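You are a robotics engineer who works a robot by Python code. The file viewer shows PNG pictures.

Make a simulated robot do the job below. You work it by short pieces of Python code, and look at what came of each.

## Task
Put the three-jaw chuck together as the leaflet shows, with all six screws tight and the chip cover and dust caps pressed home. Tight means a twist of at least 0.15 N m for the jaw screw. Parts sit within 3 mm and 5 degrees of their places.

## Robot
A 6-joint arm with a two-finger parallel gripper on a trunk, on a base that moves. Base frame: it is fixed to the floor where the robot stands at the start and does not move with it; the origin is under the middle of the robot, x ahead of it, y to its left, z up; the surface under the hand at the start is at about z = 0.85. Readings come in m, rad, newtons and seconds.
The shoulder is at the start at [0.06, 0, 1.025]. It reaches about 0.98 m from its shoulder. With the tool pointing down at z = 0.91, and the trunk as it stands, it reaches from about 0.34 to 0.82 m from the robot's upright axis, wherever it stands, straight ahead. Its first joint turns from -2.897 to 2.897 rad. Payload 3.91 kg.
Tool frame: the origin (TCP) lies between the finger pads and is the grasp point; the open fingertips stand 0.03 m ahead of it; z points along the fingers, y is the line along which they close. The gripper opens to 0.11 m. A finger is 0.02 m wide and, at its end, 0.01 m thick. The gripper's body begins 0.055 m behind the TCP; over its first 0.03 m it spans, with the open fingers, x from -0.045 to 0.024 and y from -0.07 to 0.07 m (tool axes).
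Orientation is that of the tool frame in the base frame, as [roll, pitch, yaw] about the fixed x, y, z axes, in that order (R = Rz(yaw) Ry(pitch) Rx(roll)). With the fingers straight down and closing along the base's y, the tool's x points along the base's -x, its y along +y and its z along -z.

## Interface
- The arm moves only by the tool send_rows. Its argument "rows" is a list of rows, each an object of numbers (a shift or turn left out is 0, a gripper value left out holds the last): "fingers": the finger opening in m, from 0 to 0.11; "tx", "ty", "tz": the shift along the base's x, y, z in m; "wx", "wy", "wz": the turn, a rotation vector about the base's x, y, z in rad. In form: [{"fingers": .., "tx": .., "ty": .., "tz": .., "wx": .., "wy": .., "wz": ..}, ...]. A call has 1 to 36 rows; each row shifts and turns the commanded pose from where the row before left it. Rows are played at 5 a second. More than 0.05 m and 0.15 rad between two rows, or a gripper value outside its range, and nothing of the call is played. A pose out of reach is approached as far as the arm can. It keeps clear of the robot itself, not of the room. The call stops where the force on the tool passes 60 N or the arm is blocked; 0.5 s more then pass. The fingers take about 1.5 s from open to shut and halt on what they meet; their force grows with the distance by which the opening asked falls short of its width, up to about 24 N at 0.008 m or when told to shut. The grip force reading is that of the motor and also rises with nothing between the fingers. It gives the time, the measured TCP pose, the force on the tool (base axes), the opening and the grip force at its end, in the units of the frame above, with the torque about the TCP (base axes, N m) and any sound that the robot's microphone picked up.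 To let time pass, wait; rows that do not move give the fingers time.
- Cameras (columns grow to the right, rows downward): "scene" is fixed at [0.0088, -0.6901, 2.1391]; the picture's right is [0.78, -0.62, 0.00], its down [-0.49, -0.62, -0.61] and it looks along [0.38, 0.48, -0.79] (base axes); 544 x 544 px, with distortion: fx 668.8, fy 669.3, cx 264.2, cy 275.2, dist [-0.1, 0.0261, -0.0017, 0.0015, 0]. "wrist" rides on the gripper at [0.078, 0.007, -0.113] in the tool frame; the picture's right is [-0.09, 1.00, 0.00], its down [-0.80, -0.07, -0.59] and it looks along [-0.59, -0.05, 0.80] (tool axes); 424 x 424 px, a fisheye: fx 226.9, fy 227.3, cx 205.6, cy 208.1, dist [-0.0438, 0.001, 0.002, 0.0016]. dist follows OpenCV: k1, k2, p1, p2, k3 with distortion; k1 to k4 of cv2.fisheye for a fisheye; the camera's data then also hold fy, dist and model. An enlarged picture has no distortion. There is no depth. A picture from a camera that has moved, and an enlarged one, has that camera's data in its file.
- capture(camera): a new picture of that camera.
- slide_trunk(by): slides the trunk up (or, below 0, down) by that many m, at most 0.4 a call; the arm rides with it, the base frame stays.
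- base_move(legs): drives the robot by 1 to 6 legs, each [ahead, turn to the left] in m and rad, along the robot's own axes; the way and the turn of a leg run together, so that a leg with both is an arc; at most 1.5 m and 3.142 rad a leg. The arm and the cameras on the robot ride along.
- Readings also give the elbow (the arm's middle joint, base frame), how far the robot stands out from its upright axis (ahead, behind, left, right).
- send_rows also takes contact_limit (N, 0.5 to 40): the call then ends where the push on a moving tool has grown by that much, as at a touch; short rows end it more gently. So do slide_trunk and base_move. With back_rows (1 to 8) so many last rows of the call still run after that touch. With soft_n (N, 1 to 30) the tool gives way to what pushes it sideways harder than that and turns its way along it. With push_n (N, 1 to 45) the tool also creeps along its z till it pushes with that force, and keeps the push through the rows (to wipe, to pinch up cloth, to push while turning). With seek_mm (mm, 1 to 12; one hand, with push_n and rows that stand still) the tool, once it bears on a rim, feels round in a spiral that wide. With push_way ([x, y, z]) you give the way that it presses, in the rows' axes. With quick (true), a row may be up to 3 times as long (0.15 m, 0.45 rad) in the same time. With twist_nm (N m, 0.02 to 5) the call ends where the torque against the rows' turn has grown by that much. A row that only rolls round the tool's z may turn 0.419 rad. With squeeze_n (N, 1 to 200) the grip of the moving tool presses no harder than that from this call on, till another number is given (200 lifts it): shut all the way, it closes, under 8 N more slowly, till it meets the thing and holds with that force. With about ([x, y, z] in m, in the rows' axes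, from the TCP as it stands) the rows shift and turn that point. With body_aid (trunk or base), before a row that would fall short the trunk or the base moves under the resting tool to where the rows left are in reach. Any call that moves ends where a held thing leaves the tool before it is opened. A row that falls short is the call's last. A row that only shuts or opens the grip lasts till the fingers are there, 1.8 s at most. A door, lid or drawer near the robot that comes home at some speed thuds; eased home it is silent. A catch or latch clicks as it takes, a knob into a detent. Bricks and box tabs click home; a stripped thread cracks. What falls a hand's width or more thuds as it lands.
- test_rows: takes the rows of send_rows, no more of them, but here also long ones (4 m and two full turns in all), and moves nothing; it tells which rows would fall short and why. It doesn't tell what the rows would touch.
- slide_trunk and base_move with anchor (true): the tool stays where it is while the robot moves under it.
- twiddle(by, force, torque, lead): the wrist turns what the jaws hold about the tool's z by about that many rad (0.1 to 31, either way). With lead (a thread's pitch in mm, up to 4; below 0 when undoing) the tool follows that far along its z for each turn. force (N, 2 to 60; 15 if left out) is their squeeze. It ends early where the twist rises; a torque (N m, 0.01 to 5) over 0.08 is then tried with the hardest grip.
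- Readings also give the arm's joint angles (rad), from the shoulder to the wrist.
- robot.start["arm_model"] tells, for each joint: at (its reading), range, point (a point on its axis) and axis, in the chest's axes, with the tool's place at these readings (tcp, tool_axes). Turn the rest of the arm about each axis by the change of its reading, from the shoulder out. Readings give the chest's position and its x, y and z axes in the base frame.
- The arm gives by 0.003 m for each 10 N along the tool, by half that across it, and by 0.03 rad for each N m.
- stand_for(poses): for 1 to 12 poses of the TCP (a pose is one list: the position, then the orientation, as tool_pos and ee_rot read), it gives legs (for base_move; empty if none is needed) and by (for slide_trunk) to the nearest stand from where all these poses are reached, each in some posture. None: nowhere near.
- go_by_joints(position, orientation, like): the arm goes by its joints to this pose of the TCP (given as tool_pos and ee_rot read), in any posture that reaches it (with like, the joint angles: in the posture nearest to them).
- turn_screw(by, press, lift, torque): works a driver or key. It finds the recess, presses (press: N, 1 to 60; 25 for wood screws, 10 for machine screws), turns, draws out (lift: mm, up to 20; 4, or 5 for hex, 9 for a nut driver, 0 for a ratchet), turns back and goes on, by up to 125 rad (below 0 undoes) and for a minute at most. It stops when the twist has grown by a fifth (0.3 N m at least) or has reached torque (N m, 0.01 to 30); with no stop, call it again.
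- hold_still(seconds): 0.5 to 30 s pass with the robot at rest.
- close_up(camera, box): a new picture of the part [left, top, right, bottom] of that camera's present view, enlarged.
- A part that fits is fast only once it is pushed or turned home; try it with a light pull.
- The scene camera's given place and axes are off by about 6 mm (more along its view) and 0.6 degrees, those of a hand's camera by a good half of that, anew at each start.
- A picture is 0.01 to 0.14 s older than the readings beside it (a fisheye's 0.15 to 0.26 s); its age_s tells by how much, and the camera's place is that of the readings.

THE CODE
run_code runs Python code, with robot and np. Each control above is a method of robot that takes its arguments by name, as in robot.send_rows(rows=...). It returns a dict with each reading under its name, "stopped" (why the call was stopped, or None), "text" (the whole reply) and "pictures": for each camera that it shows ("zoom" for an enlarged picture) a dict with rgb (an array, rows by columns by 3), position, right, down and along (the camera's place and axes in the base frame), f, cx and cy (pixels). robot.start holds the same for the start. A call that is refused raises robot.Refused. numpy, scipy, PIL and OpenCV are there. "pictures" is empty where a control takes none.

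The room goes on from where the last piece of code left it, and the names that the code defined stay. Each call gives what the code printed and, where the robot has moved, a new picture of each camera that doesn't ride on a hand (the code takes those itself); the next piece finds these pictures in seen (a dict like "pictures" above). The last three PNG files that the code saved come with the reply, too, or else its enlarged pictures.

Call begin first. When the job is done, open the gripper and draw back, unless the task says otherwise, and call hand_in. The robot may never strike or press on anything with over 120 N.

Request:
begin()

```text
The code runs in /workdir/runs/start0.
t: 0.0
tool_pos: [0.4012, 0.1544, 1.1473]
ee_rot: [-3.141, 0.0, -3.141]
contact_force: [0.3, -0.7, -0.1]
wrist_torque: [-0.03, -0.01, 0.0]
gripper_width: 0.11
grasp_force: 0.1
joint angles: [-0.428, -0.07, 0.0, 1.946, 0.0, 1.265, 0.428]
elbow: [0.0701, 0.0049, 1.4256]
trunk travel left (down, up): [-0.45, 0.16]
robot x, y, heading: [0.001, 0.0042, 0.002]
stands out: [0.452, 0.26, 0.263, 0.263]
chest position: [-0.0004, -0.0008, 1.0239]
chest axes: [[1.0, 0.0, 0.0], [0.0, 1.0, 0.0], [0.0, 0.0, 1.0]]
at 0 s; pictures: scene
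```

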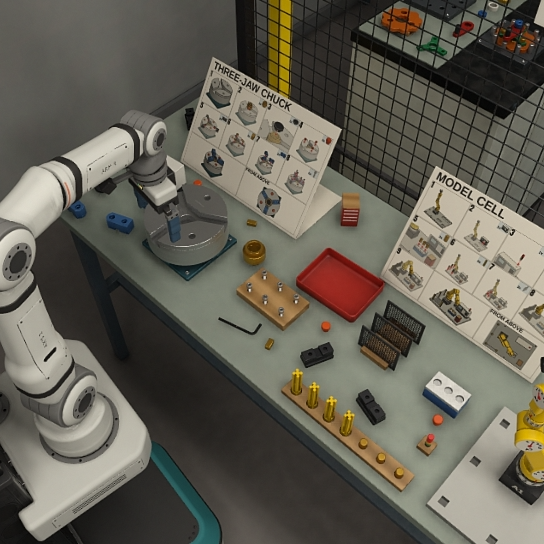

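```python
print(robot.start.keys())
print(robot.start['arm_model'])
from PIL import Image
def save(p,name):
    Image.fromarray(np.asarray(p['rgb']).astype(np.uint8)).save(name)
r=robot.close_up(camera='scene',box=[180,50,350,220])
print(r['text']); print({k:v for k,v in r['pictures']['zoom'].items() if k!='rgb'}, r['pictures']['zoom']['rgb'].shape)
save(r['pictures']['zoom'],'a.png')
r=robot.close_up(camera='scene',box=[50,120,290,360])
save(r['pictures']['zoom'],'b.png')
r=robot.capture(camera='wrist')
print({k:v for k,v in r['pictures']['wrist'].items() if k!='rgb'})
save(r['pictures']['wrist'],'c.png')
```

```text
dict_keys(['stopped', 'text', 't', 'tool_pos', 'ee_rot', 'contact_force', 'wrist_torque', 'gripper_width', 'grasp_force', 'joint angles', 'elbow', 'trunk travel left (down, up)', 'robot x, y, heading', 'stands out', 'chest position', 'chest axes', 'pictures', 'arm_model'])
{'at': [-0.42691, -0.06999, 0.0, 1.94587, -0.00017, 1.26571, 0.42691], 'range': [[-2.86234, 2.86234], [-1.46608, 2.05949], [0.0, 0.0], [0.03491, 2.56563], [-2.86234, 2.86234], [-2.00713, 2.00713], [-3.00197, 3.00197]], 'point': [[0.06, 0.0, -0.1598], [0.06, 0.0, 0.0002], [0.0523, -0.0035, 0.1199], [0.0688, 0.004, 0.4018], [0.182, 0.0555, 0.4023], [0.4004, 0.1548, 0.3267], [0.4004, 0.1548, 0.2567]], 'axis': [[0.0, 0.0, -1.0], [-0.4141, 0.9102, 0.0], [0.0, 0.0, 0.0], [-0.4141, 0.9102, 0.0], [0.8682, 0.395, -0.3004], [-0.4141, 0.9102, -0.0001], [0.0, -0.0001, -1.0]], 'slides': [False, False, False, False, False, False, False], 'tcp': [0.4004, 0.1548, 0.1217], 'tool_axes': [[-1.0, -0.0001, 0.0], [-0.0001, 1.0, -0.0001], [0.0, -0.0001, -1.0]]}
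3.15 times; it has an f, cx and cy of its own
{'position': array([ 0.0088, -0.6901,  2.1391]), 'right': array([ 0.7818, -0.6235,  0.    ]), 'down': array([-0.4948, -0.6205, -0.6084]), 'along': array([ 0.3793,  0.4757, -0.7936]), 'f': 2110.0, 'cx': 269.9, 'cy': 717.9, 'age_s': 0.034} (544, 544, 3)
{'position': array([0.3221, 0.1625, 1.2592]), 'right': array([ 8.740e-02,  9.961e-01, -6.000e-04]), 'down': array([ 0.8007, -0.0699,  0.5948]), 'along': array([ 0.5925, -0.0524, -0.8038]), 'f': 226.9, 'cx': 205.6, 'cy': 208.1, 'fy': 227.3, 'dist': array([-0.0438,  0.001 ,  0.002 ,  0.0016]), 'model': 'fisheye', 'age_s': 0.189}
at 0 s; pictures: a.png, b.png, c.png
```

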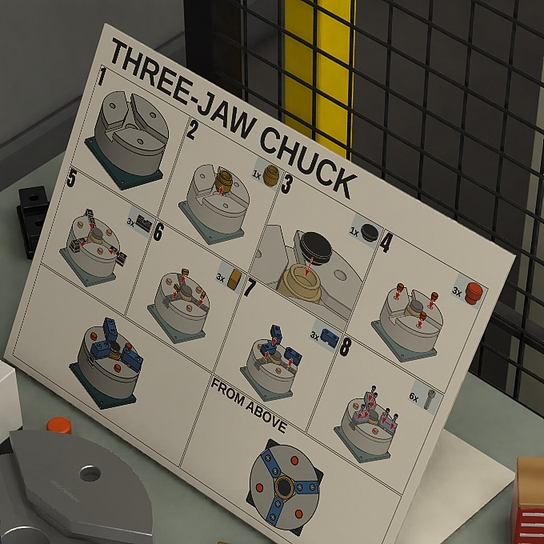

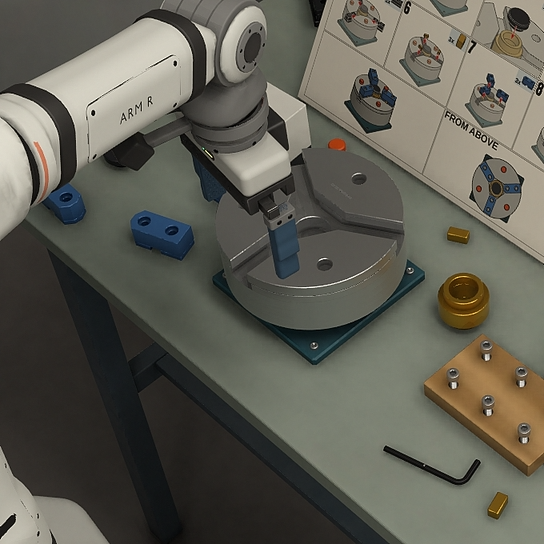

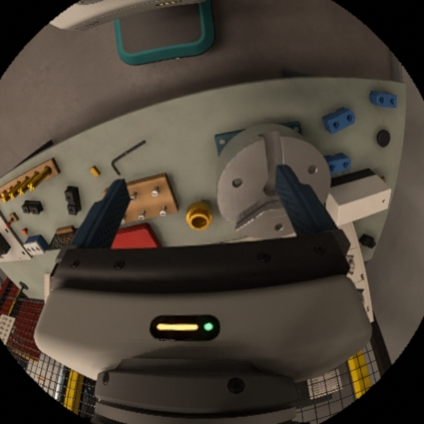

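```python
def cu(cam,box,name,up=None):
    r=robot.close_up(camera=cam,box=[int(b) for b in box])
    p=r['pictures']['zoom']
    im=Image.fromarray(np.asarray(p['rgb']).astype(np.uint8))
    if up: im=im.resize((up,up),Image.LANCZOS)
    im.save(name)
    return p
cu('scene',[195,65,285,155],'a.png',1000)
cu('scene',[250,100,340,190],'b.png',1000)
cu('scene',[190,135,290,235],'c.png',1000)
```

```text
at 0 s; pictures: a.png, b.png, c.png
```

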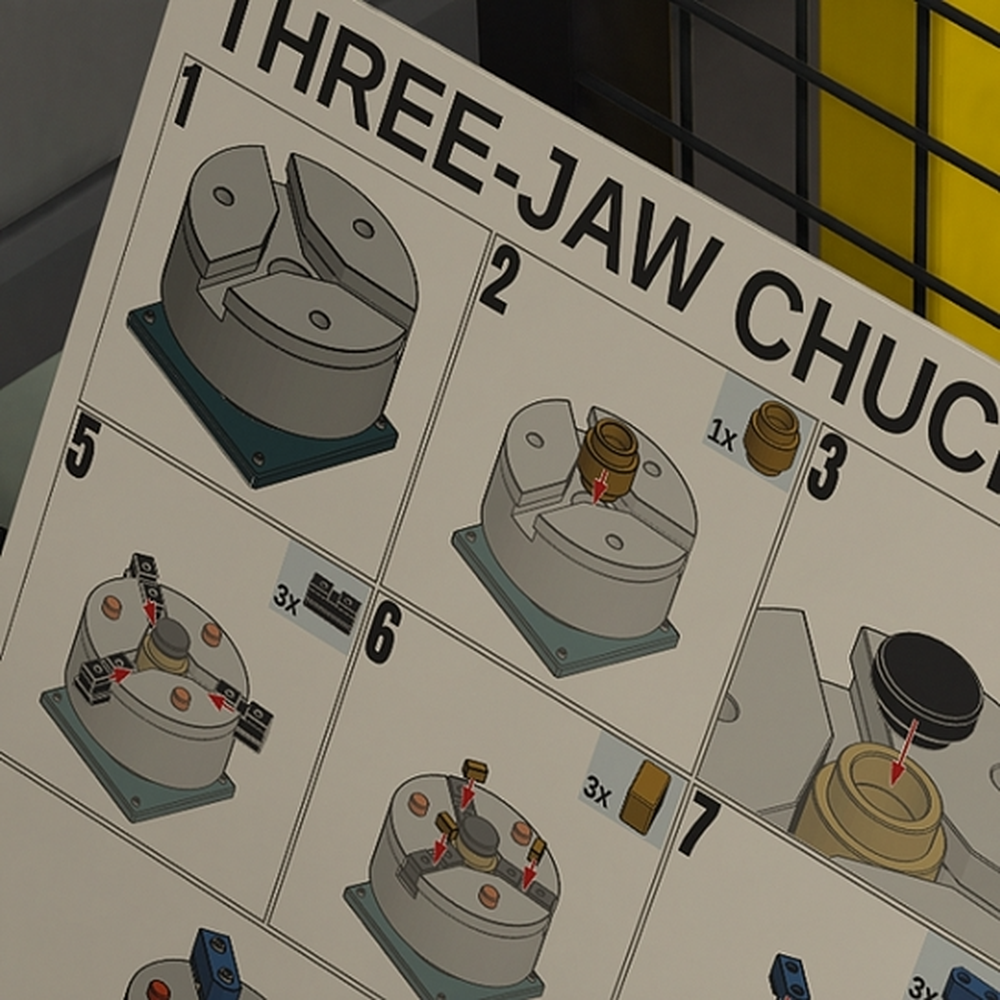

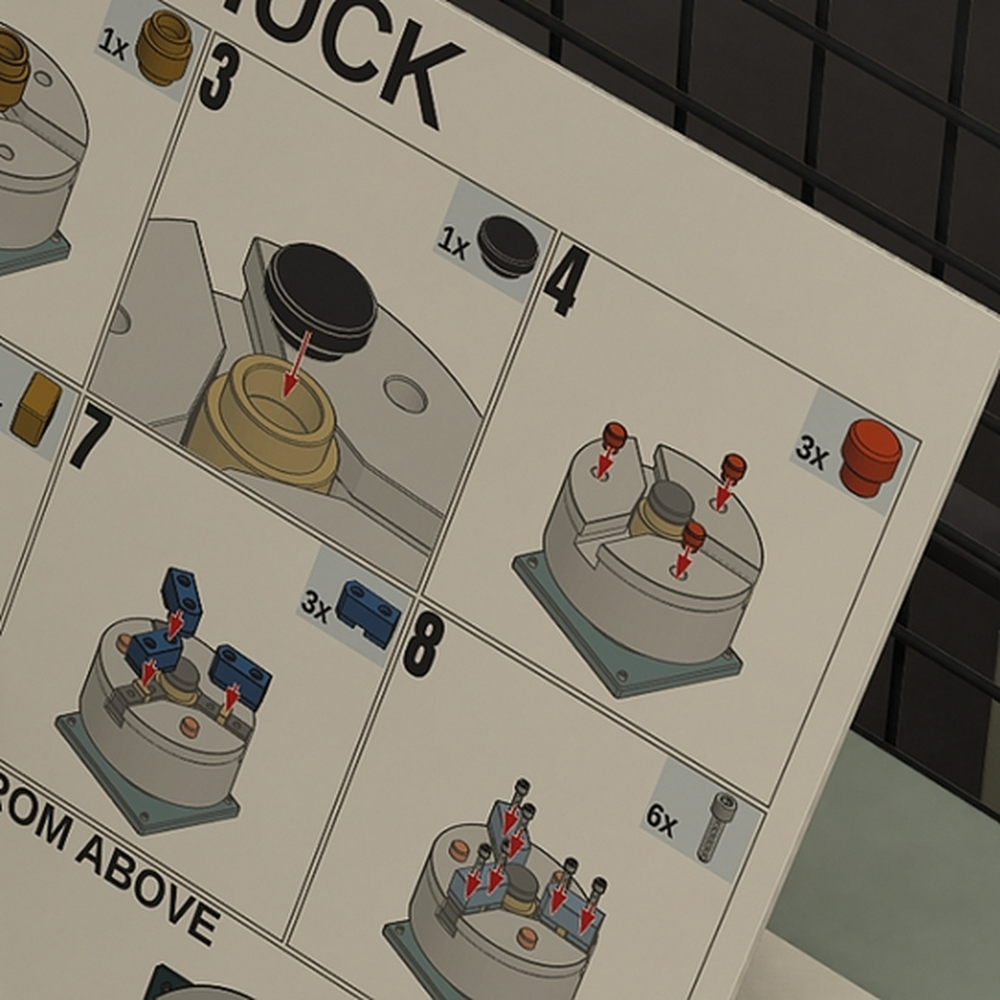

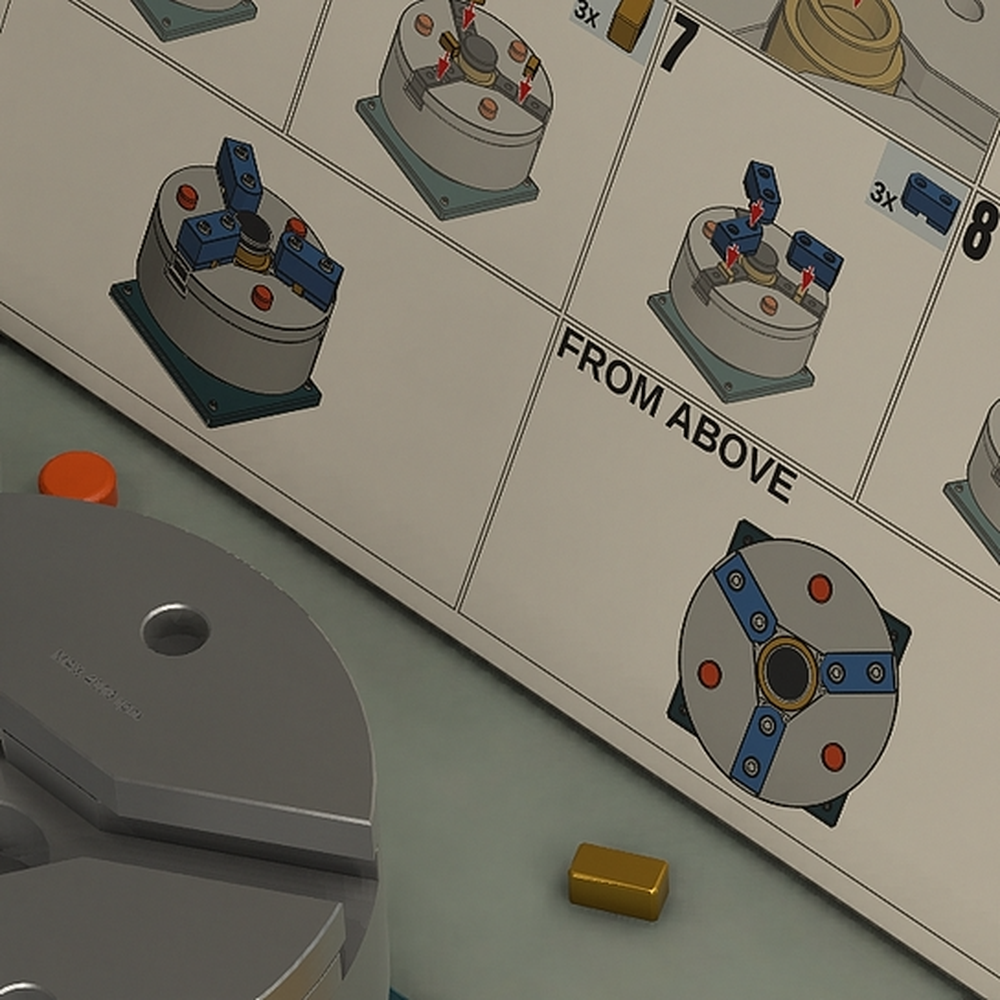

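```python
cu('scene',[210,255,320,365],'a.png',1000)
cu('scene',[290,310,410,430],'b.png',1000)
cu('scene',[370,350,490,470],'c.png',1000)
```

```text
at 0 s; pictures: a.png, b.png, c.png
```

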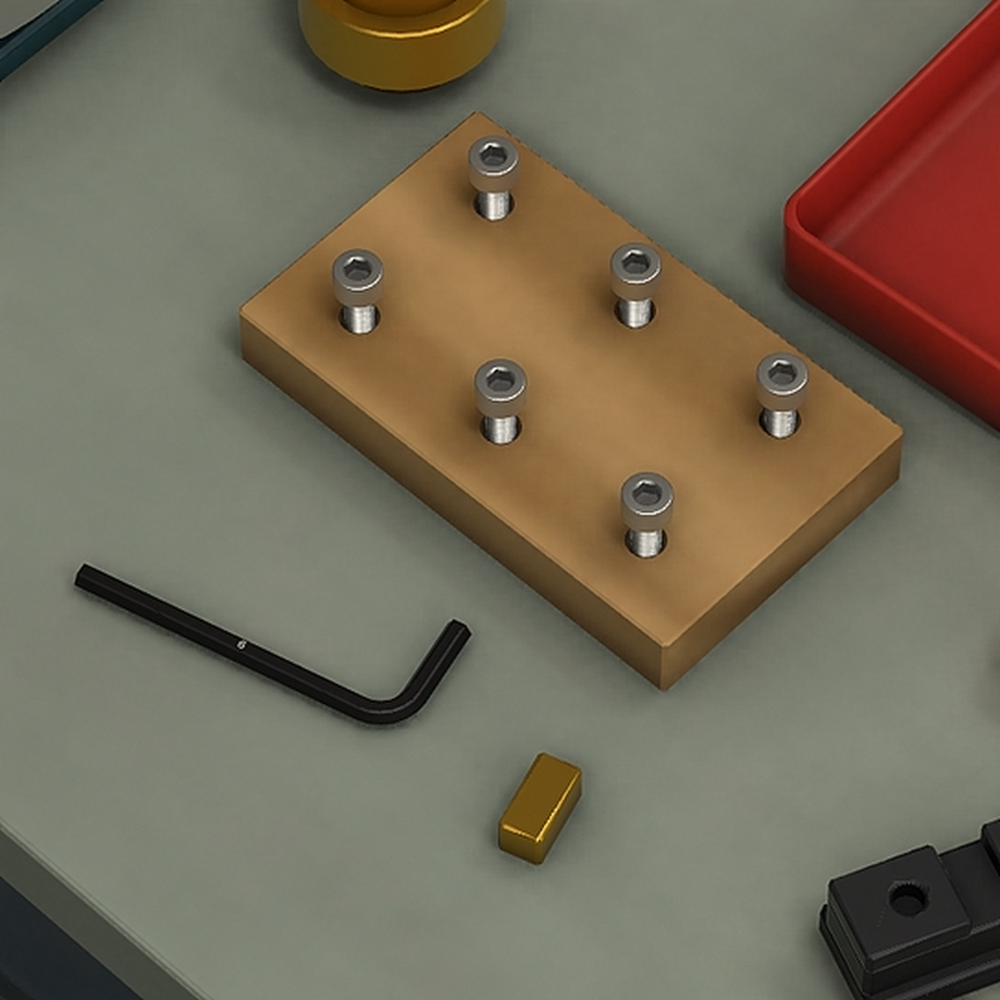

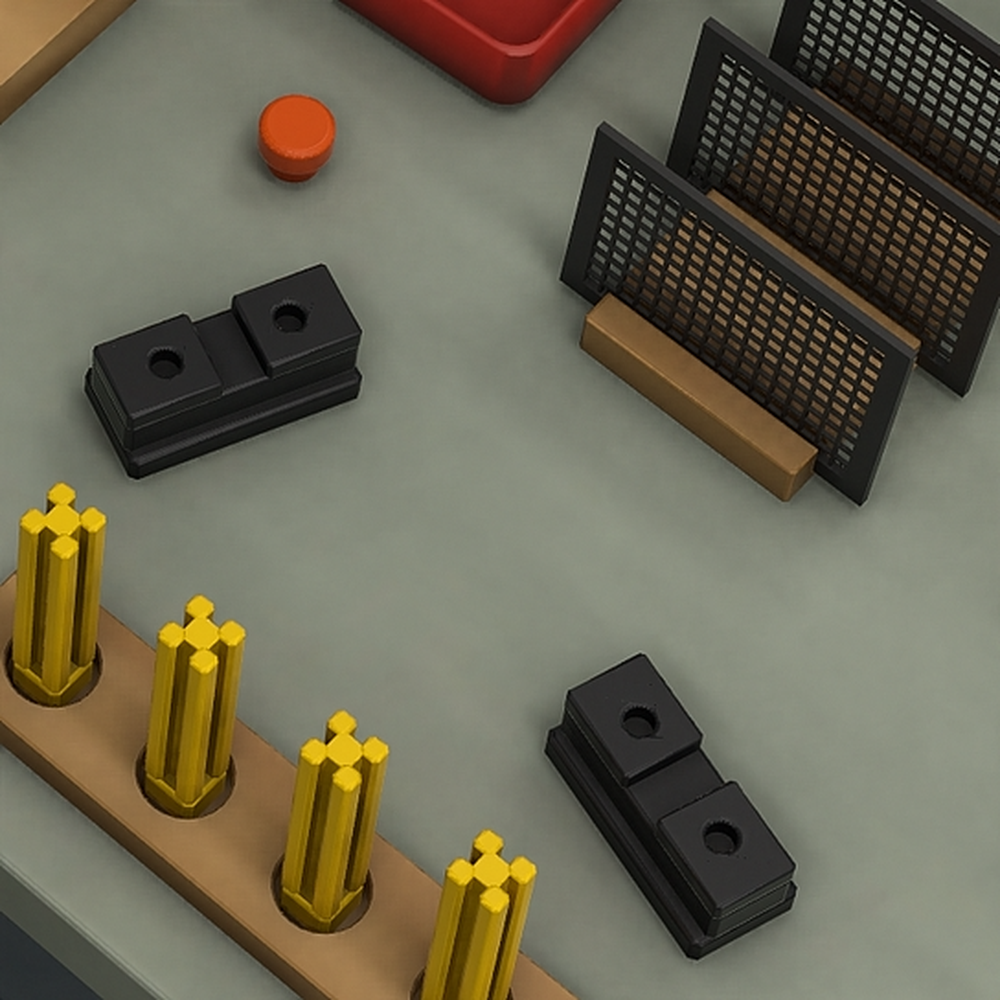

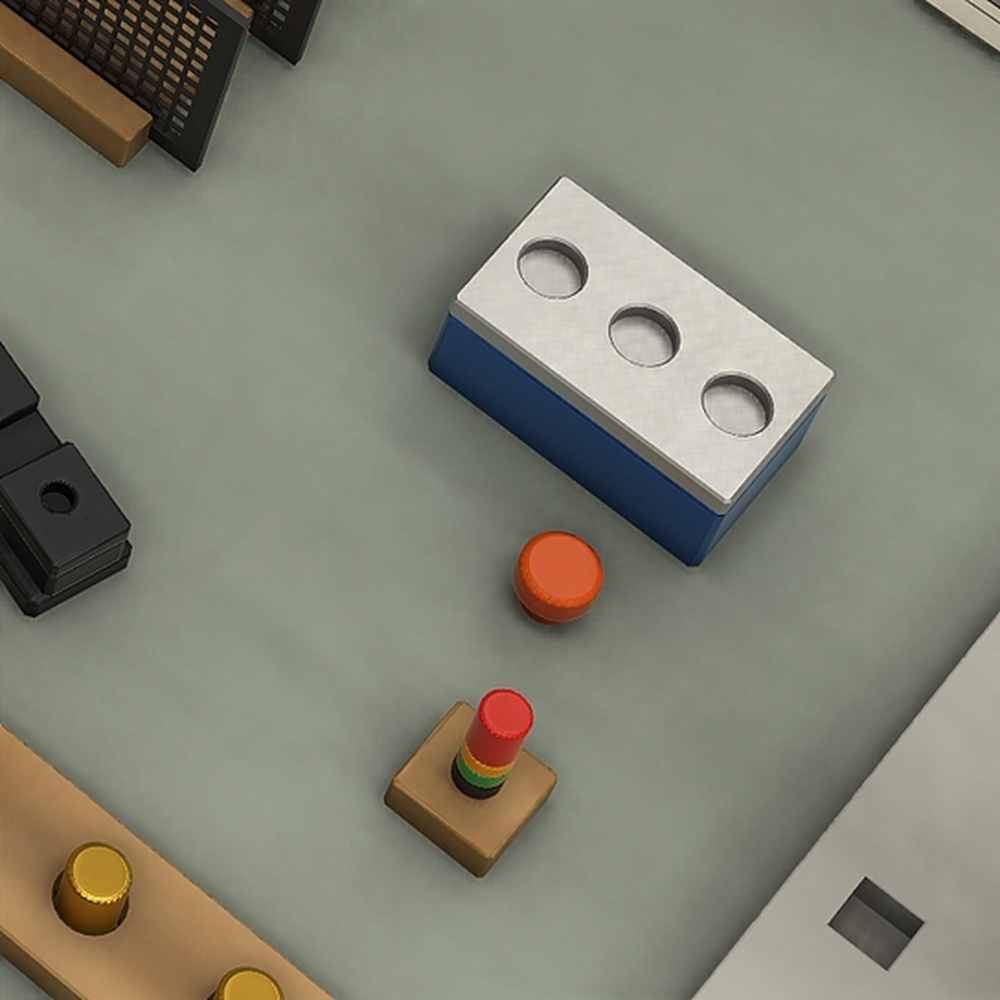

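```python
cu('wrist',[290,70,424,204],'a.png',1000)
cu('wrist',[200,110,340,250],'b.png',1000)
cu('scene',[400,160,544,390],'c.png',1000)
```

```text
at 0 s; pictures: a.png, b.png, c.png
```

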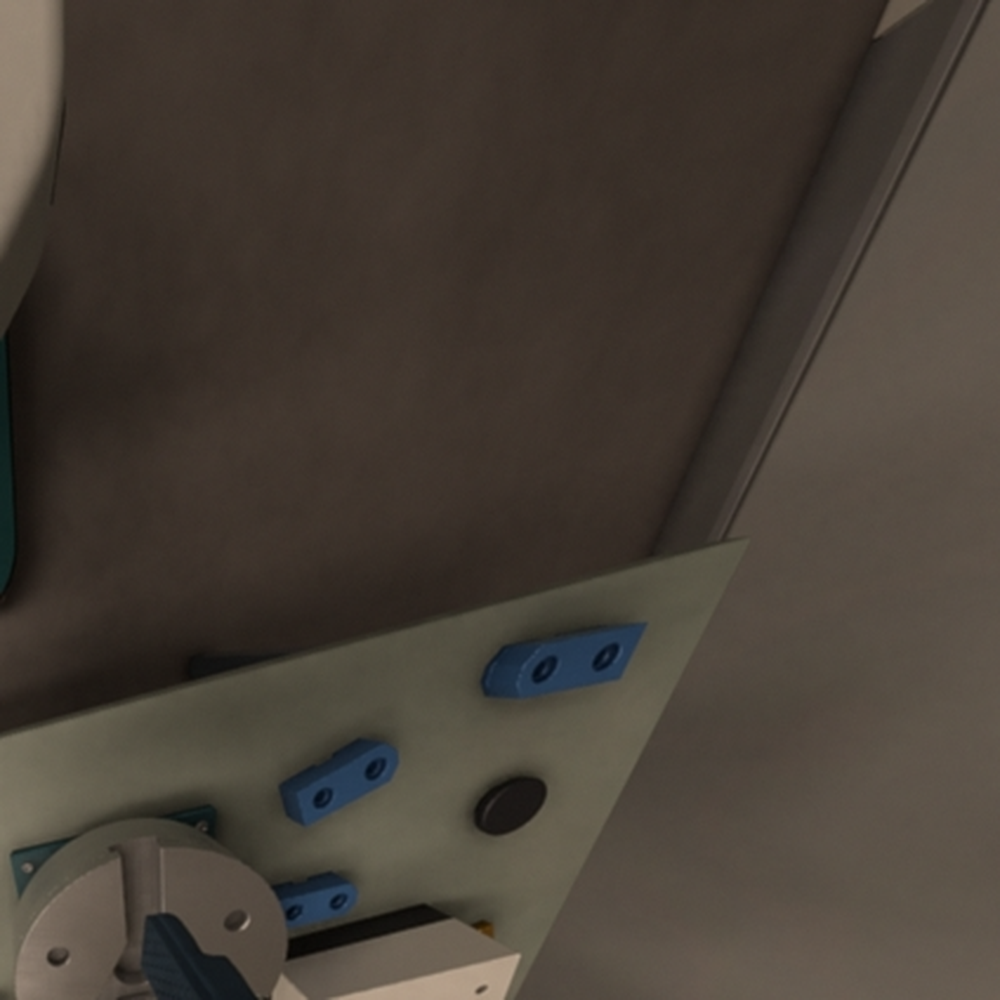

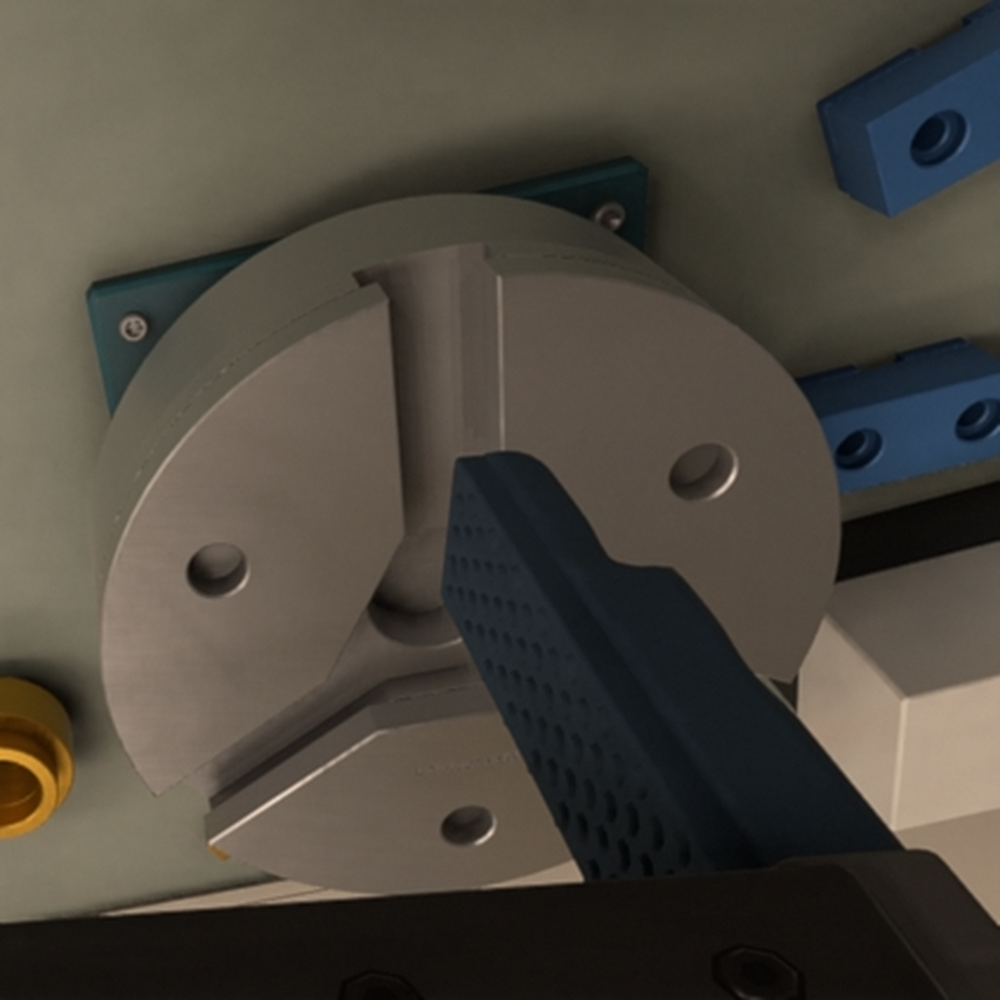

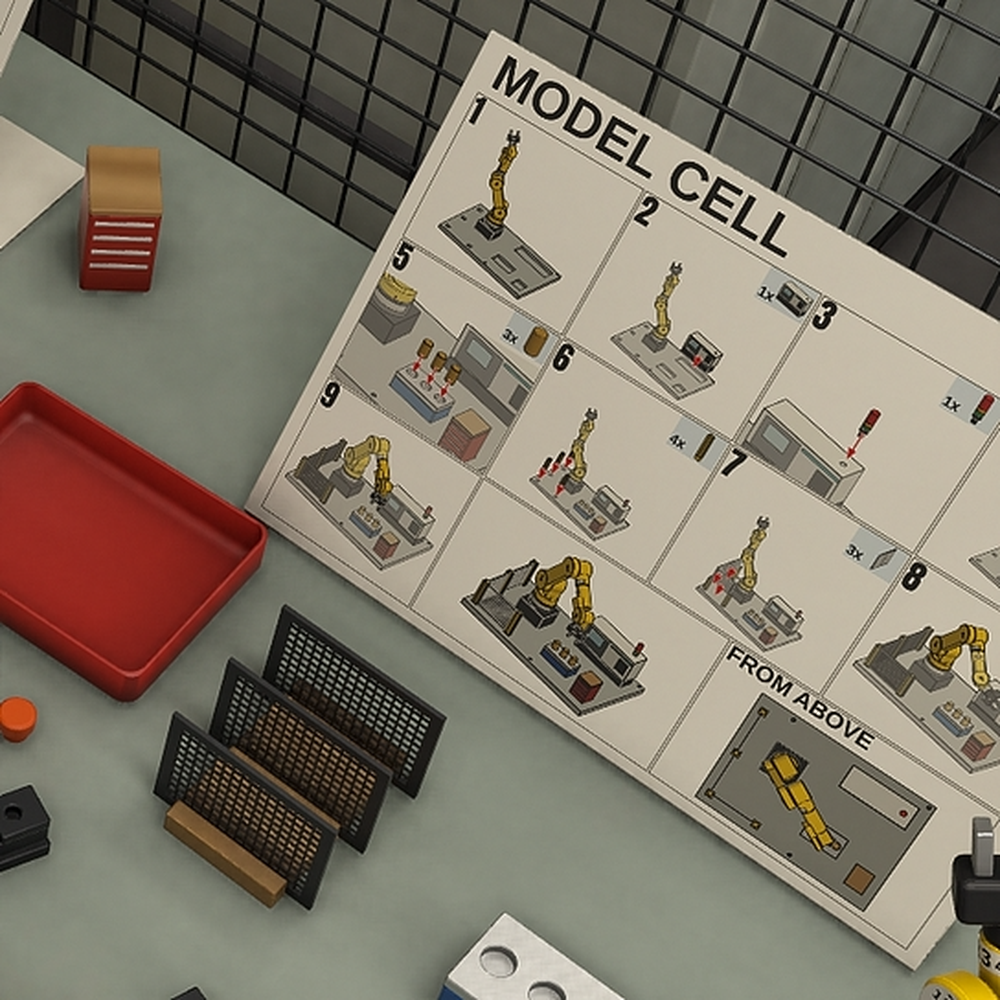

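```python
lib = r'''
import numpy as np, cv2, time, pickle
from PIL import Image, ImageDraw
from scipy.spatial.transform import Rotation as Rot
from scipy.optimize import least_squares
np.set_printoptions(precision=4, suppress=True, linewidth=160)
def RPY(e): return Rot.from_euler('xyz',e).as_matrix()
def toRPY(R): return Rot.from_matrix(R).as_euler('xyz')
def Rz(a): return Rot.from_euler('z',a).as_matrix()
def Rv(v): return Rot.from_rotvec(np.asarray(v,float)).as_matrix()
R0=np.array([[-1,0,0],[0,1,0],[0,0,-1.]])
def down(yawdeg): return Rz(np.radians(yawdeg))@R0
def camR(p):
    M=np.array([p['right'],p['down'],p['along']],float).T
    U,S,Vt=np.linalg.svd(M); return U@Vt
def ray(p,uv):
    uv=np.asarray(uv,float).reshape(-1,2)
    K=np.array([[p['f'],0,p['cx']],[0,p.get('fy',p['f']),p['cy']],[0,0,1.]])
    if p.get('model')=='fisheye':
        xy=cv2.fisheye.undistortPoints(uv.reshape(-1,1,2),K,np.asarray(p['dist'],float)).reshape(-1,2)
    elif 'dist' in p:
        xy=cv2.undistortPoints(uv.reshape(-1,1,2),K,np.asarray(p['dist'],float)).reshape(-1,2)
    else:
        xy=(uv-[p['cx'],p['cy']])/p['f']
    d=np.c_[xy,np.ones(len(xy))]@camR(p).T
    d/=np.linalg.norm(d,axis=1)[:,None]
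    return d if len(d)>1 else d[0]
def onz(p,uv,z):
    d=ray(p,uv); o=np.asarray(p['position'],float)
    t=(z-o[2])/d[...,2]
    return o+d*np.asarray(t)[...,None]
def proj(p,X):
    X=np.asarray(X,float); one=X.ndim==1; X=X.reshape(-1,3)
    c=(X-p['position'])@camR(p)
    K=np.array([[p['f'],0,p['cx']],[0,p.get('fy',p['f']),p['cy']],[0,0,1.]])
    if p.get('model')=='fisheye':
        uv=cv2.fisheye.projectPoints(c.reshape(-1,1,3),np.zeros(3),np.zeros(3),K,np.asarray(p['dist'],float))[0].reshape(-1,2)
    elif 'dist' in p:
        uv=cv2.projectPoints(c.reshape(-1,1,3),np.zeros(3),np.zeros(3),K,np.asarray(p['dist'],float))[0].reshape(-1,2)
    else:
        uv=c[:,:2]/c[:,2:]*p['f']+[p['cx'],p['cy']]
    return uv[0] if one else uv
def tri(obs):
    A=np.zeros((3,3)); b=np.zeros(3)
    for p,uv in obs:
        d=ray(p,uv); M=np.eye(3)-np.outer(d,d); A+=M; b+=M@p['position']
    X=np.linalg.solve(A,b)
    return X,[np.linalg.norm(np.cross(X-p['position'],ray(p,uv))) for p,uv in obs]
'''
open('lib1.py','w').write(lib); exec(lib)
S0=robot.start['pictures']['scene']
print({k:v for k,v in S0.items() if k!='rgb'})
for n,uv,z in [('chuck',(187,218),0.93),('bush',(254,248),0.89),('key1',(251,222),0.86),('key2',(269,343),0.86),('cap1',(198,183),0.87),('cap2',(326,326),0.87),('cap3',(437,419),0.87),('bj1',(317,352),0.87),('bj2',(372,405),0.87),('bj3',(189,115),0.87),('tj1',(120,221),0.87),('tj2',(78,208),0.87),('screws',(272,295),0.88),('hex',(240,327),0.853),('leafL',(182,162),0.85),('leafR',(297,238),0.85),('tray',(340,285),0.85)]:
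    print(n,onz(S0,uv,z))
```

```text
{'position': array([ 0.0088, -0.6901,  2.1391]), 'right': array([ 0.7818, -0.6235,  0.    ]), 'down': array([-0.4948, -0.6205, -0.6084]), 'along': array([ 0.3793,  0.4757, -0.7936]), 'f': 668.8, 'cx': 264.2, 'cy': 275.2, 'fy': 669.3, 'dist': array([-0.1   ,  0.0261, -0.0017,  0.0015,  0.    ]), 'model': 'radial', 'age_s': 0.034}
chuck [0.5489 0.2898 0.93  ]
bush [0.6383 0.1391 0.89  ]
key1 [0.7009 0.2322 0.86  ]
key2 [ 0.5094 -0.0796  0.86  ]
cap1 [0.6706 0.4246 0.87  ]
cap2 [ 0.6344 -0.1298  0.87  ]
cap3 [ 0.661  -0.4462  0.87  ]
bj1 [ 0.5735 -0.1684  0.87  ]
bj2 [ 0.5783 -0.3377  0.87  ]
bj3 [0.8127 0.6743 0.87  ]
tj1 [0.4351 0.4379 0.87  ]
tj2 [0.3721 0.5473 0.87  ]
screws [0.5887 0.0081 0.88  ]
hex [ 0.4871 -0.0015  0.853 ]
leafL [0.6937 0.5386 0.85  ]
leafR [0.7641 0.1236 0.85  ]
tray [ 0.7489 -0.0543  0.85  ]
at 0 s; pictures: none, as the robot has not moved
```

```python
lib = r'''
class St: pass
S=St(); S.last=robot.start; S.log=[]
def upd(r):
    if 'tool_pos' in r: S.last=r
    return r
def P(): return np.array(S.last['tool_pos'],float)
def RR(): return RPY(S.last['ee_rot'])
def brief(r,tag=''):
    print(tag,'t',r.get('t'),'p',np.array(r['tool_pos']),'rot',np.array(r['ee_rot']),'F',r['contact_force'],'T',r['wrist_torque'],'w',r['gripper_width'],'g',r['grasp_force'],'stop:',r['stopped'])
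    extra=[l for l in r['text'].split('\n') if not l.startswith(('t:','tool_pos','ee_rot','contact_force','wrist_torque','gripper_width','grasp_force','joint angles','elbow','trunk travel','robot x','stands out','chest '))]
    if extra: print('   ',' | '.join(extra))
def mkrows(dp,dw=(0,0,0),step=0.04,astep=0.13,n=None,fingers=None):
    dp=np.asarray(dp,float); dw=np.asarray(dw,float)
    if n is None: n=max(1,int(np.ceil(np.linalg.norm(dp)/step-1e-9)),int(np.ceil(np.linalg.norm(dw)/astep-1e-9)))
    row=dict(tx=dp[0]/n,ty=dp[1]/n,tz=dp[2]/n,wx=dw[0]/n,wy=dw[1]/n,wz=dw[2]/n)
    row={k:float(v) for k,v in row.items()}
    if fingers is not None: row['fingers']=float(fingers)
    return [dict(row) for _ in range(n)]
def send(rows,v=True,tag='',**kw):
    r=None
    for i in range(0,len(rows),36):
        r=upd(robot.send_rows(rows=rows[i:i+36],**kw))
        if r['stopped']: break
    if v or r['stopped']: brief(r,tag)
    return r
def rel(dp,dw=(0,0,0),step=0.04,astep=0.13,fingers=None,v=True,hold=0,**kw):
    return send(mkrows(dp,dw,step,astep,fingers=fingers)+[{} for _ in range(hold)],v=v,**kw)
def delta(p,R):
    dp=np.zeros(3) if p is None else np.asarray(p,float)-P()
    dw=np.zeros(3) if R is None else Rot.from_matrix(R@RR().T).as_rotvec()
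    return dp,dw
def goto(p=None,R=None,step=0.04,astep=0.13,fingers=None,v=True,test=True,fine=0,**kw):
    dp,dw=delta(p,R)
    rows=mkrows(dp,dw,step,astep,fingers=fingers)
    if test and (np.linalg.norm(dp)>0.03 or np.linalg.norm(dw)>0.2):
        t=robot.test_rows(rows=rows if len(rows)<=36 else mkrows(dp,dw,n=36))
        S.test=t
        if 'short' in t['text'] and not ('no row' in t['text'].lower() or 'none' in t['text'].lower()):
            print('TEST:',t['text']); raise RuntimeError('unreachable')
    r=send(rows,v=v and not fine,**kw)
    for i in range(fine):
        if r['stopped']: break
        dp,dw=delta(p,R)
        if np.linalg.norm(dp)<0.00025 and np.linalg.norm(dw)<0.003: break
        r=send(mkrows(dp,dw)+[{}],v=False)
    if fine and v: brief(r)
    return r
def grip(w,v=True,n=1,**kw):
    return send([{'fingers':float(w)} for _ in range(n)],v=v,**kw)
def still(s=0.5,v=True):
    r=upd(robot.hold_still(seconds=s))
    if v: brief(r)
    return r
PICS={}
def tagp(p):
    p['tp']=P(); p['tR']=RR(); return p
def savep(p,name,up=None):
    im=Image.fromarray(np.asarray(p['rgb']).astype(np.uint8))
    if up: im=im.resize((int(im.width*up),int(im.height*up)),Image.LANCZOS)
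    im.save(name)
def cap(name=None,cam='wrist',up=2):
    p=tagp(robot.capture(camera=cam)['pictures'][cam])
    if name: savep(p,name+'.png',up); PICS[name]=p
    return p
def cu(cam,box,name=None,up=2):
    p=tagp(robot.close_up(camera=cam,box=[int(b) for b in box])['pictures']['zoom'])
    if name: savep(p,name+'.png',up); PICS[name]=p
    return p
def look(X,half=40,name=None,cam='wrist',up=2,base=None):
    b=base if base is not None else (cap() if cam=='wrist' else S0)
    uv=proj(b,X); N=b['rgb'].shape[0]
    u=int(np.clip(round(uv[0]),half,N-half)); v=int(np.clip(round(uv[1]),half,N-half))
    return cu(cam,[u-half,v-half,u+half,v+half],name,up)
'''
open('lib2.py','w').write(lib); exec(lib)
t=robot.test_rows(rows=mkrows([0,0.25,0]))
print(t)
t=robot.test_rows(rows=mkrows([0.6,0.25,0]))
print(t)
```

```text
{'stopped': None, 'text': 'every row is in reach', 'every row is in reach': '', 'pictures': {}}
{'stopped': None, 'text': 'would fall short: row 9, 10, 11, 12, 13, 14, 15, 16, 17 (row 9: the arm is stretched; short by 0.016 m and 0.0 rad; no clear posture reaches the last pose from here; it does with the base 0.45 m ahead and 0.0 to the left; with body_aid the robot looks for a place from which the rows are in reach)', 'would fall short': 'row 9, 10, 11, 12, 13, 14, 15, 16, 17 (row 9: the arm is stretched; short by 0.016 m and 0.0 rad; no clear posture reaches the last pose from here; it does with the base 0.45 m ahead and 0.0 to the left; with body_aid the robot looks for a place from which the rows are in reach)', 'pictures': {}}
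at 0 s; pictures: scene
```

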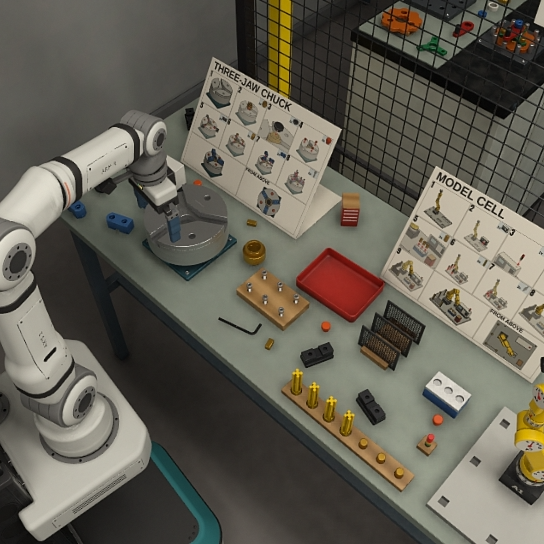

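```python
lib=open('lib2.py').read().replace("if 'short' in t['text'] and not ('no row' in t['text'].lower() or 'none' in t['text'].lower()):","if 'every row is in reach' not in t['text']:")
open('lib2.py','w').write(lib); exec(lib)
r=goto([0.50,0.45,1.17],down(20))
print(r['text'])
w1=cap('w1')
```

```text
t 2.1 p [0.4975 0.449  1.17  ] rot [ 3.14  -0.004 -2.794] F [-0.7, -1.3, 0.2] T [0.07, -0.02, 0.04] w 0.11 g 0.0 stop: None
    joints allow a turn about the tool's z of: [2.443, -3.316]
t: 2.1
tool_pos: [0.4975, 0.449, 1.17]
ee_rot: [3.14, -0.004, -2.794]
contact_force: [-0.7, -1.3, 0.2]
wrist_torque: [0.07, -0.02, 0.04]
gripper_width: 0.11
grasp_force: 0.0
joint angles: [-0.798, 0.604, 0.0, 0.956, 0.003, 1.583, 0.452]
elbow: [0.2386, 0.185, 1.334]
joints allow a turn about the tool's z of: [2.443, -3.316]
trunk travel left (down, up): [-0.45, 0.16]
robot x, y, heading: [0.001, 0.0042, 0.002]
stands out: [0.554, 0.26, 0.519, 0.263]
chest position: [-0.0002, -0.001, 1.024]
chest axes: [[1.0, 0.0, -0.0002], [0.0, 1.0, 0.0002], [0.0002, -0.0002, 1.0]]
at 2 s; pictures: scene, w1.png
```

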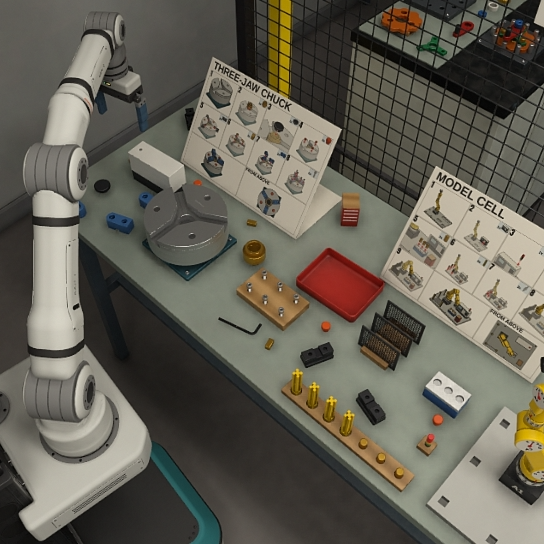

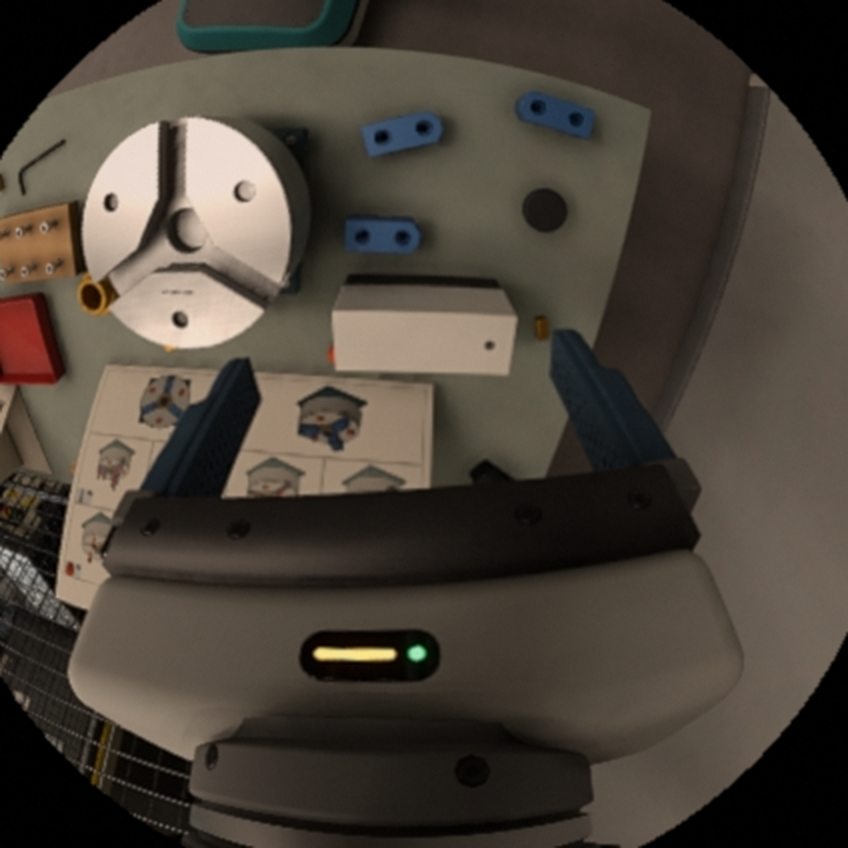

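```python
r=still(0.5)
w1=cap()
cu('wrist',[35,50,165,180],'a')
cu('wrist',[160,35,320,195],'b')
cu('scene',[70,90,230,250],'c')
```

```text
t 2.6 p [0.4973 0.4489 1.1699] rot [ 3.138 -0.003 -2.796] F [-0.1, -0.7, -0.5] T [-0.01, 0.03, -0.01] w 0.11 g 0.0 stop: None
    mean force: [0.04, 0.18, 0.35]
at 3 s; pictures: scene, a.png, b.png, c.png
```

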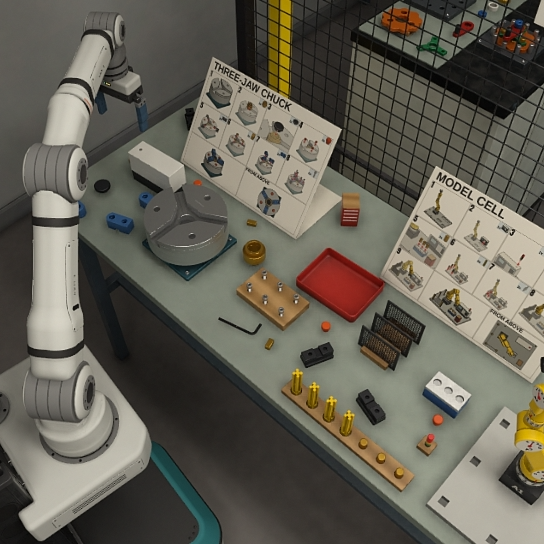

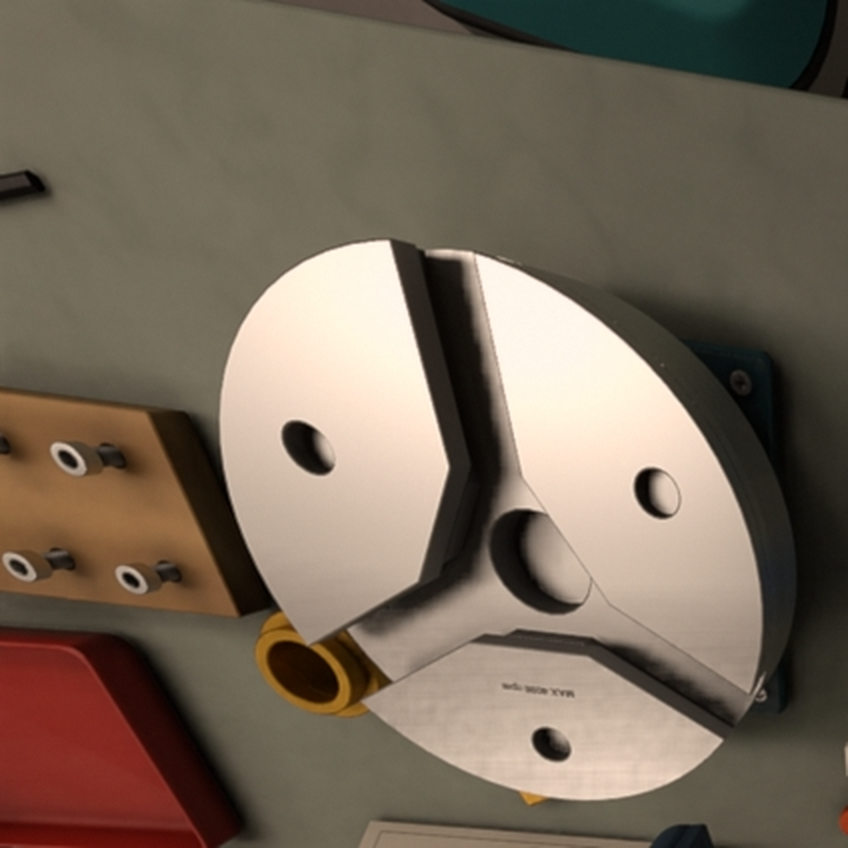

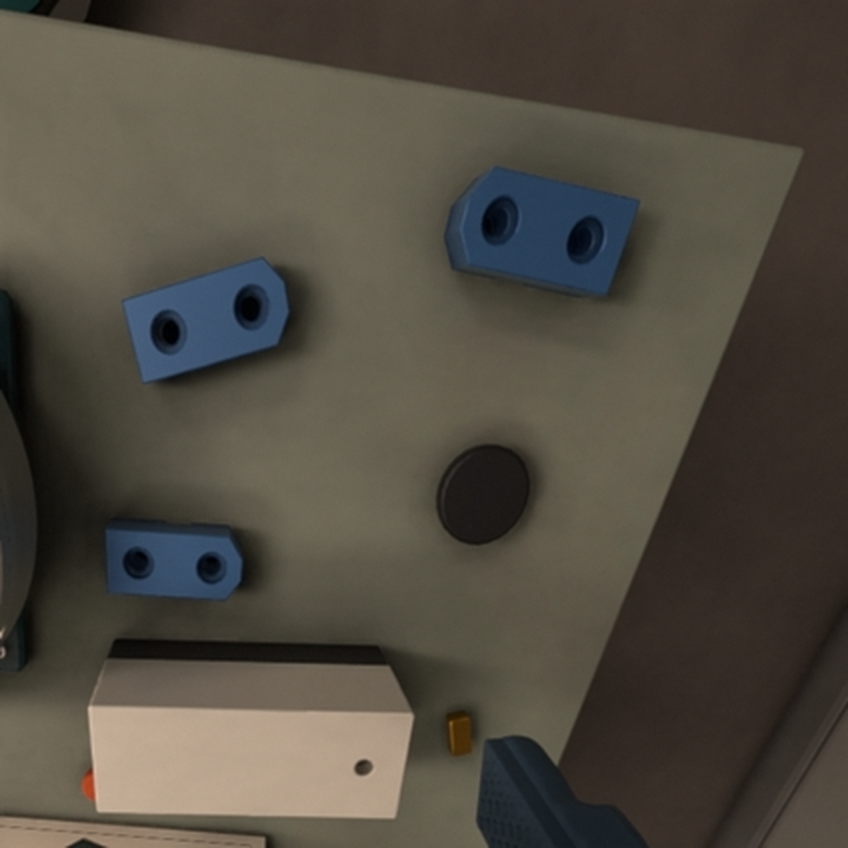

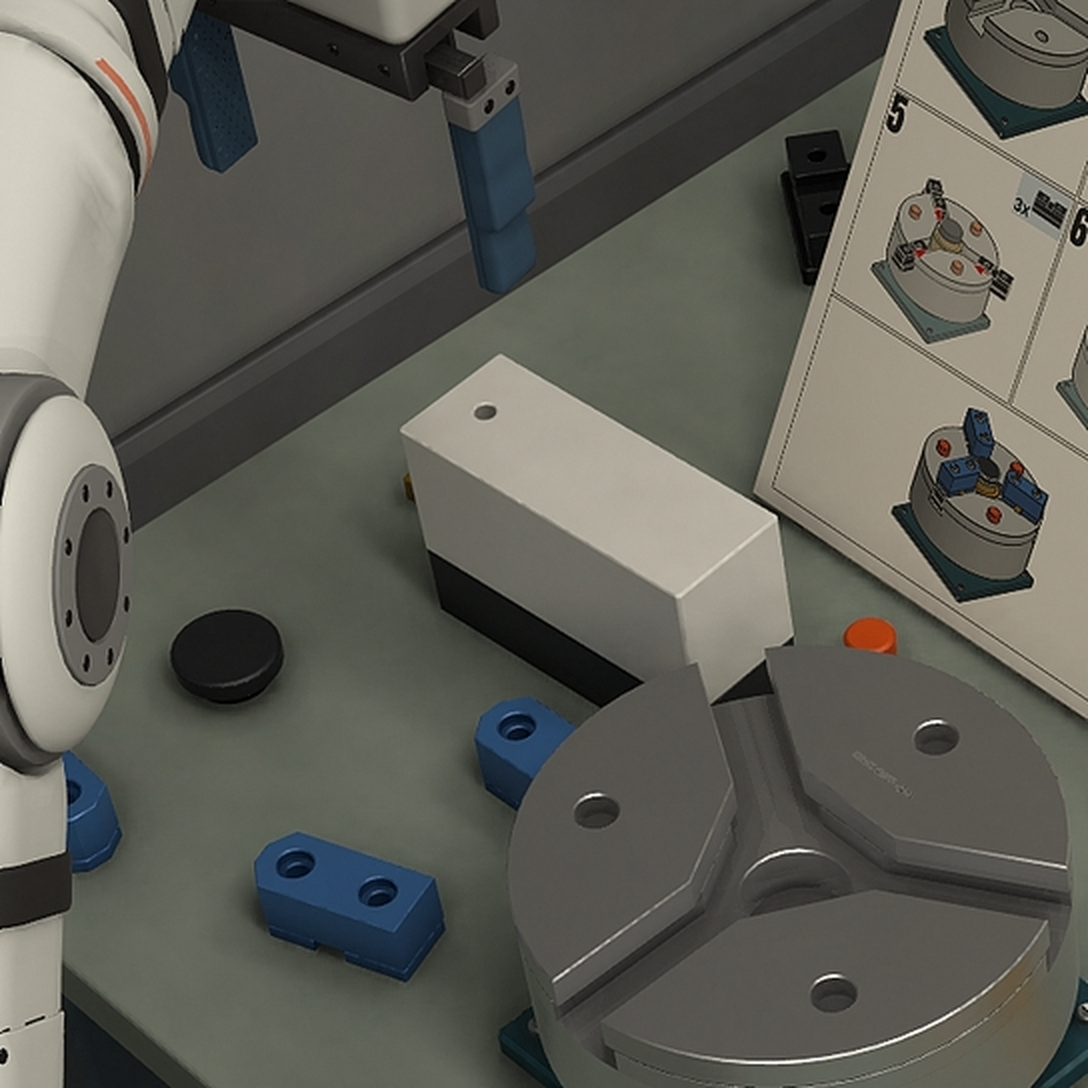

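```python
A,B,C=PICS['a'],PICS['b'],PICS['c']
h=lambda u,v:((u+.5)/2-.5,(v+.5)/2-.5)
for n,o in [('holeNear',[(A,h(308,447)),(C,h(833,992))]),('holeLeft',[(A,h(657,492)),(C,h(597,810))]),('holeFar',[(A,h(551,743)),(C,h(936,737))]),
  ('box1',[(B,h(89,707)),(C,h(679,597))]),('box2',[(B,h(413,713)),(C,h(401,431))]),('box3',[(B,h(396,818)),(C,h(500,354))]),('box4',[(B,h(97,812)),(C,h(777,517))]),
  ('tj1a',[(B,h(168,331)),(C,h(378,891))]),('tj1b',[(B,h(251,306)),(C,h(295,863))]),('cover',[(B,h(485,495)),(C,h(227,648))]),
  ('leafBL',[(B,h(266,836)),(C,h(755,493))]),('leafTR',[(w1,h(56,598)),(S0,(341,129))]),('leafBR',[(w1,h(106,365)),(S0,(297,238))])]:
    X,e=tri(o); print(n,X,np.round(e,4))
print('edge',onz(B,h(803,149),0.85),onz(B,h(0,10),0.85),onz(B,h(560,765),0.85), onz(S0,(444,544),0.85))
print('key3',onz(B,h(459,733),0.86))
cu('scene',[190,138,238,186],'a')
cu('scene',[246,178,292,224],'b')
cu('scene',[232,128,312,208],'c')
```

```text
holeNear [0.5031 0.2028 0.9714] [0.0042 0.0042]
holeLeft [0.4851 0.3239 0.9743] [0.0041 0.0041]
holeFar [0.5997 0.2775 0.9719] [0.0058 0.0058]
box1 [0.5718 0.4046 0.9631] [0.0053 0.0053]
box2 [0.5344 0.5388 0.9731] [0.0049 0.0049]
box3 [0.588  0.554  0.9695] [0.0061 0.0061]
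box4 [0.6246 0.4167 0.9625] [0.0059 0.0059]
tj1a [0.4313 0.406  0.8996] [0.0025 0.0025]
tj1b [0.4145 0.4361 0.9012] [0.0018 0.0018]
cover [0.4531 0.5557 0.8972] [0.0023 0.0023]
leafBL [0.672  0.5186 0.8722] [0.0071 0.0071]
leafTR [0.8923 0.1357 1.1218] [0.0061 0.0061]
leafBR [0.747  0.1114 0.8638] [0.0078 0.0078]
edge [0.3054 0.6414 0.85  ] [0.3502 0.3223 0.85  ] [0.5809 0.684  0.85  ] [ 0.491  -0.6298  0.85  ]
key3 [0.5735 0.61   0.86  ]
at 3 s; pictures: a.png, b.png, c.png
```

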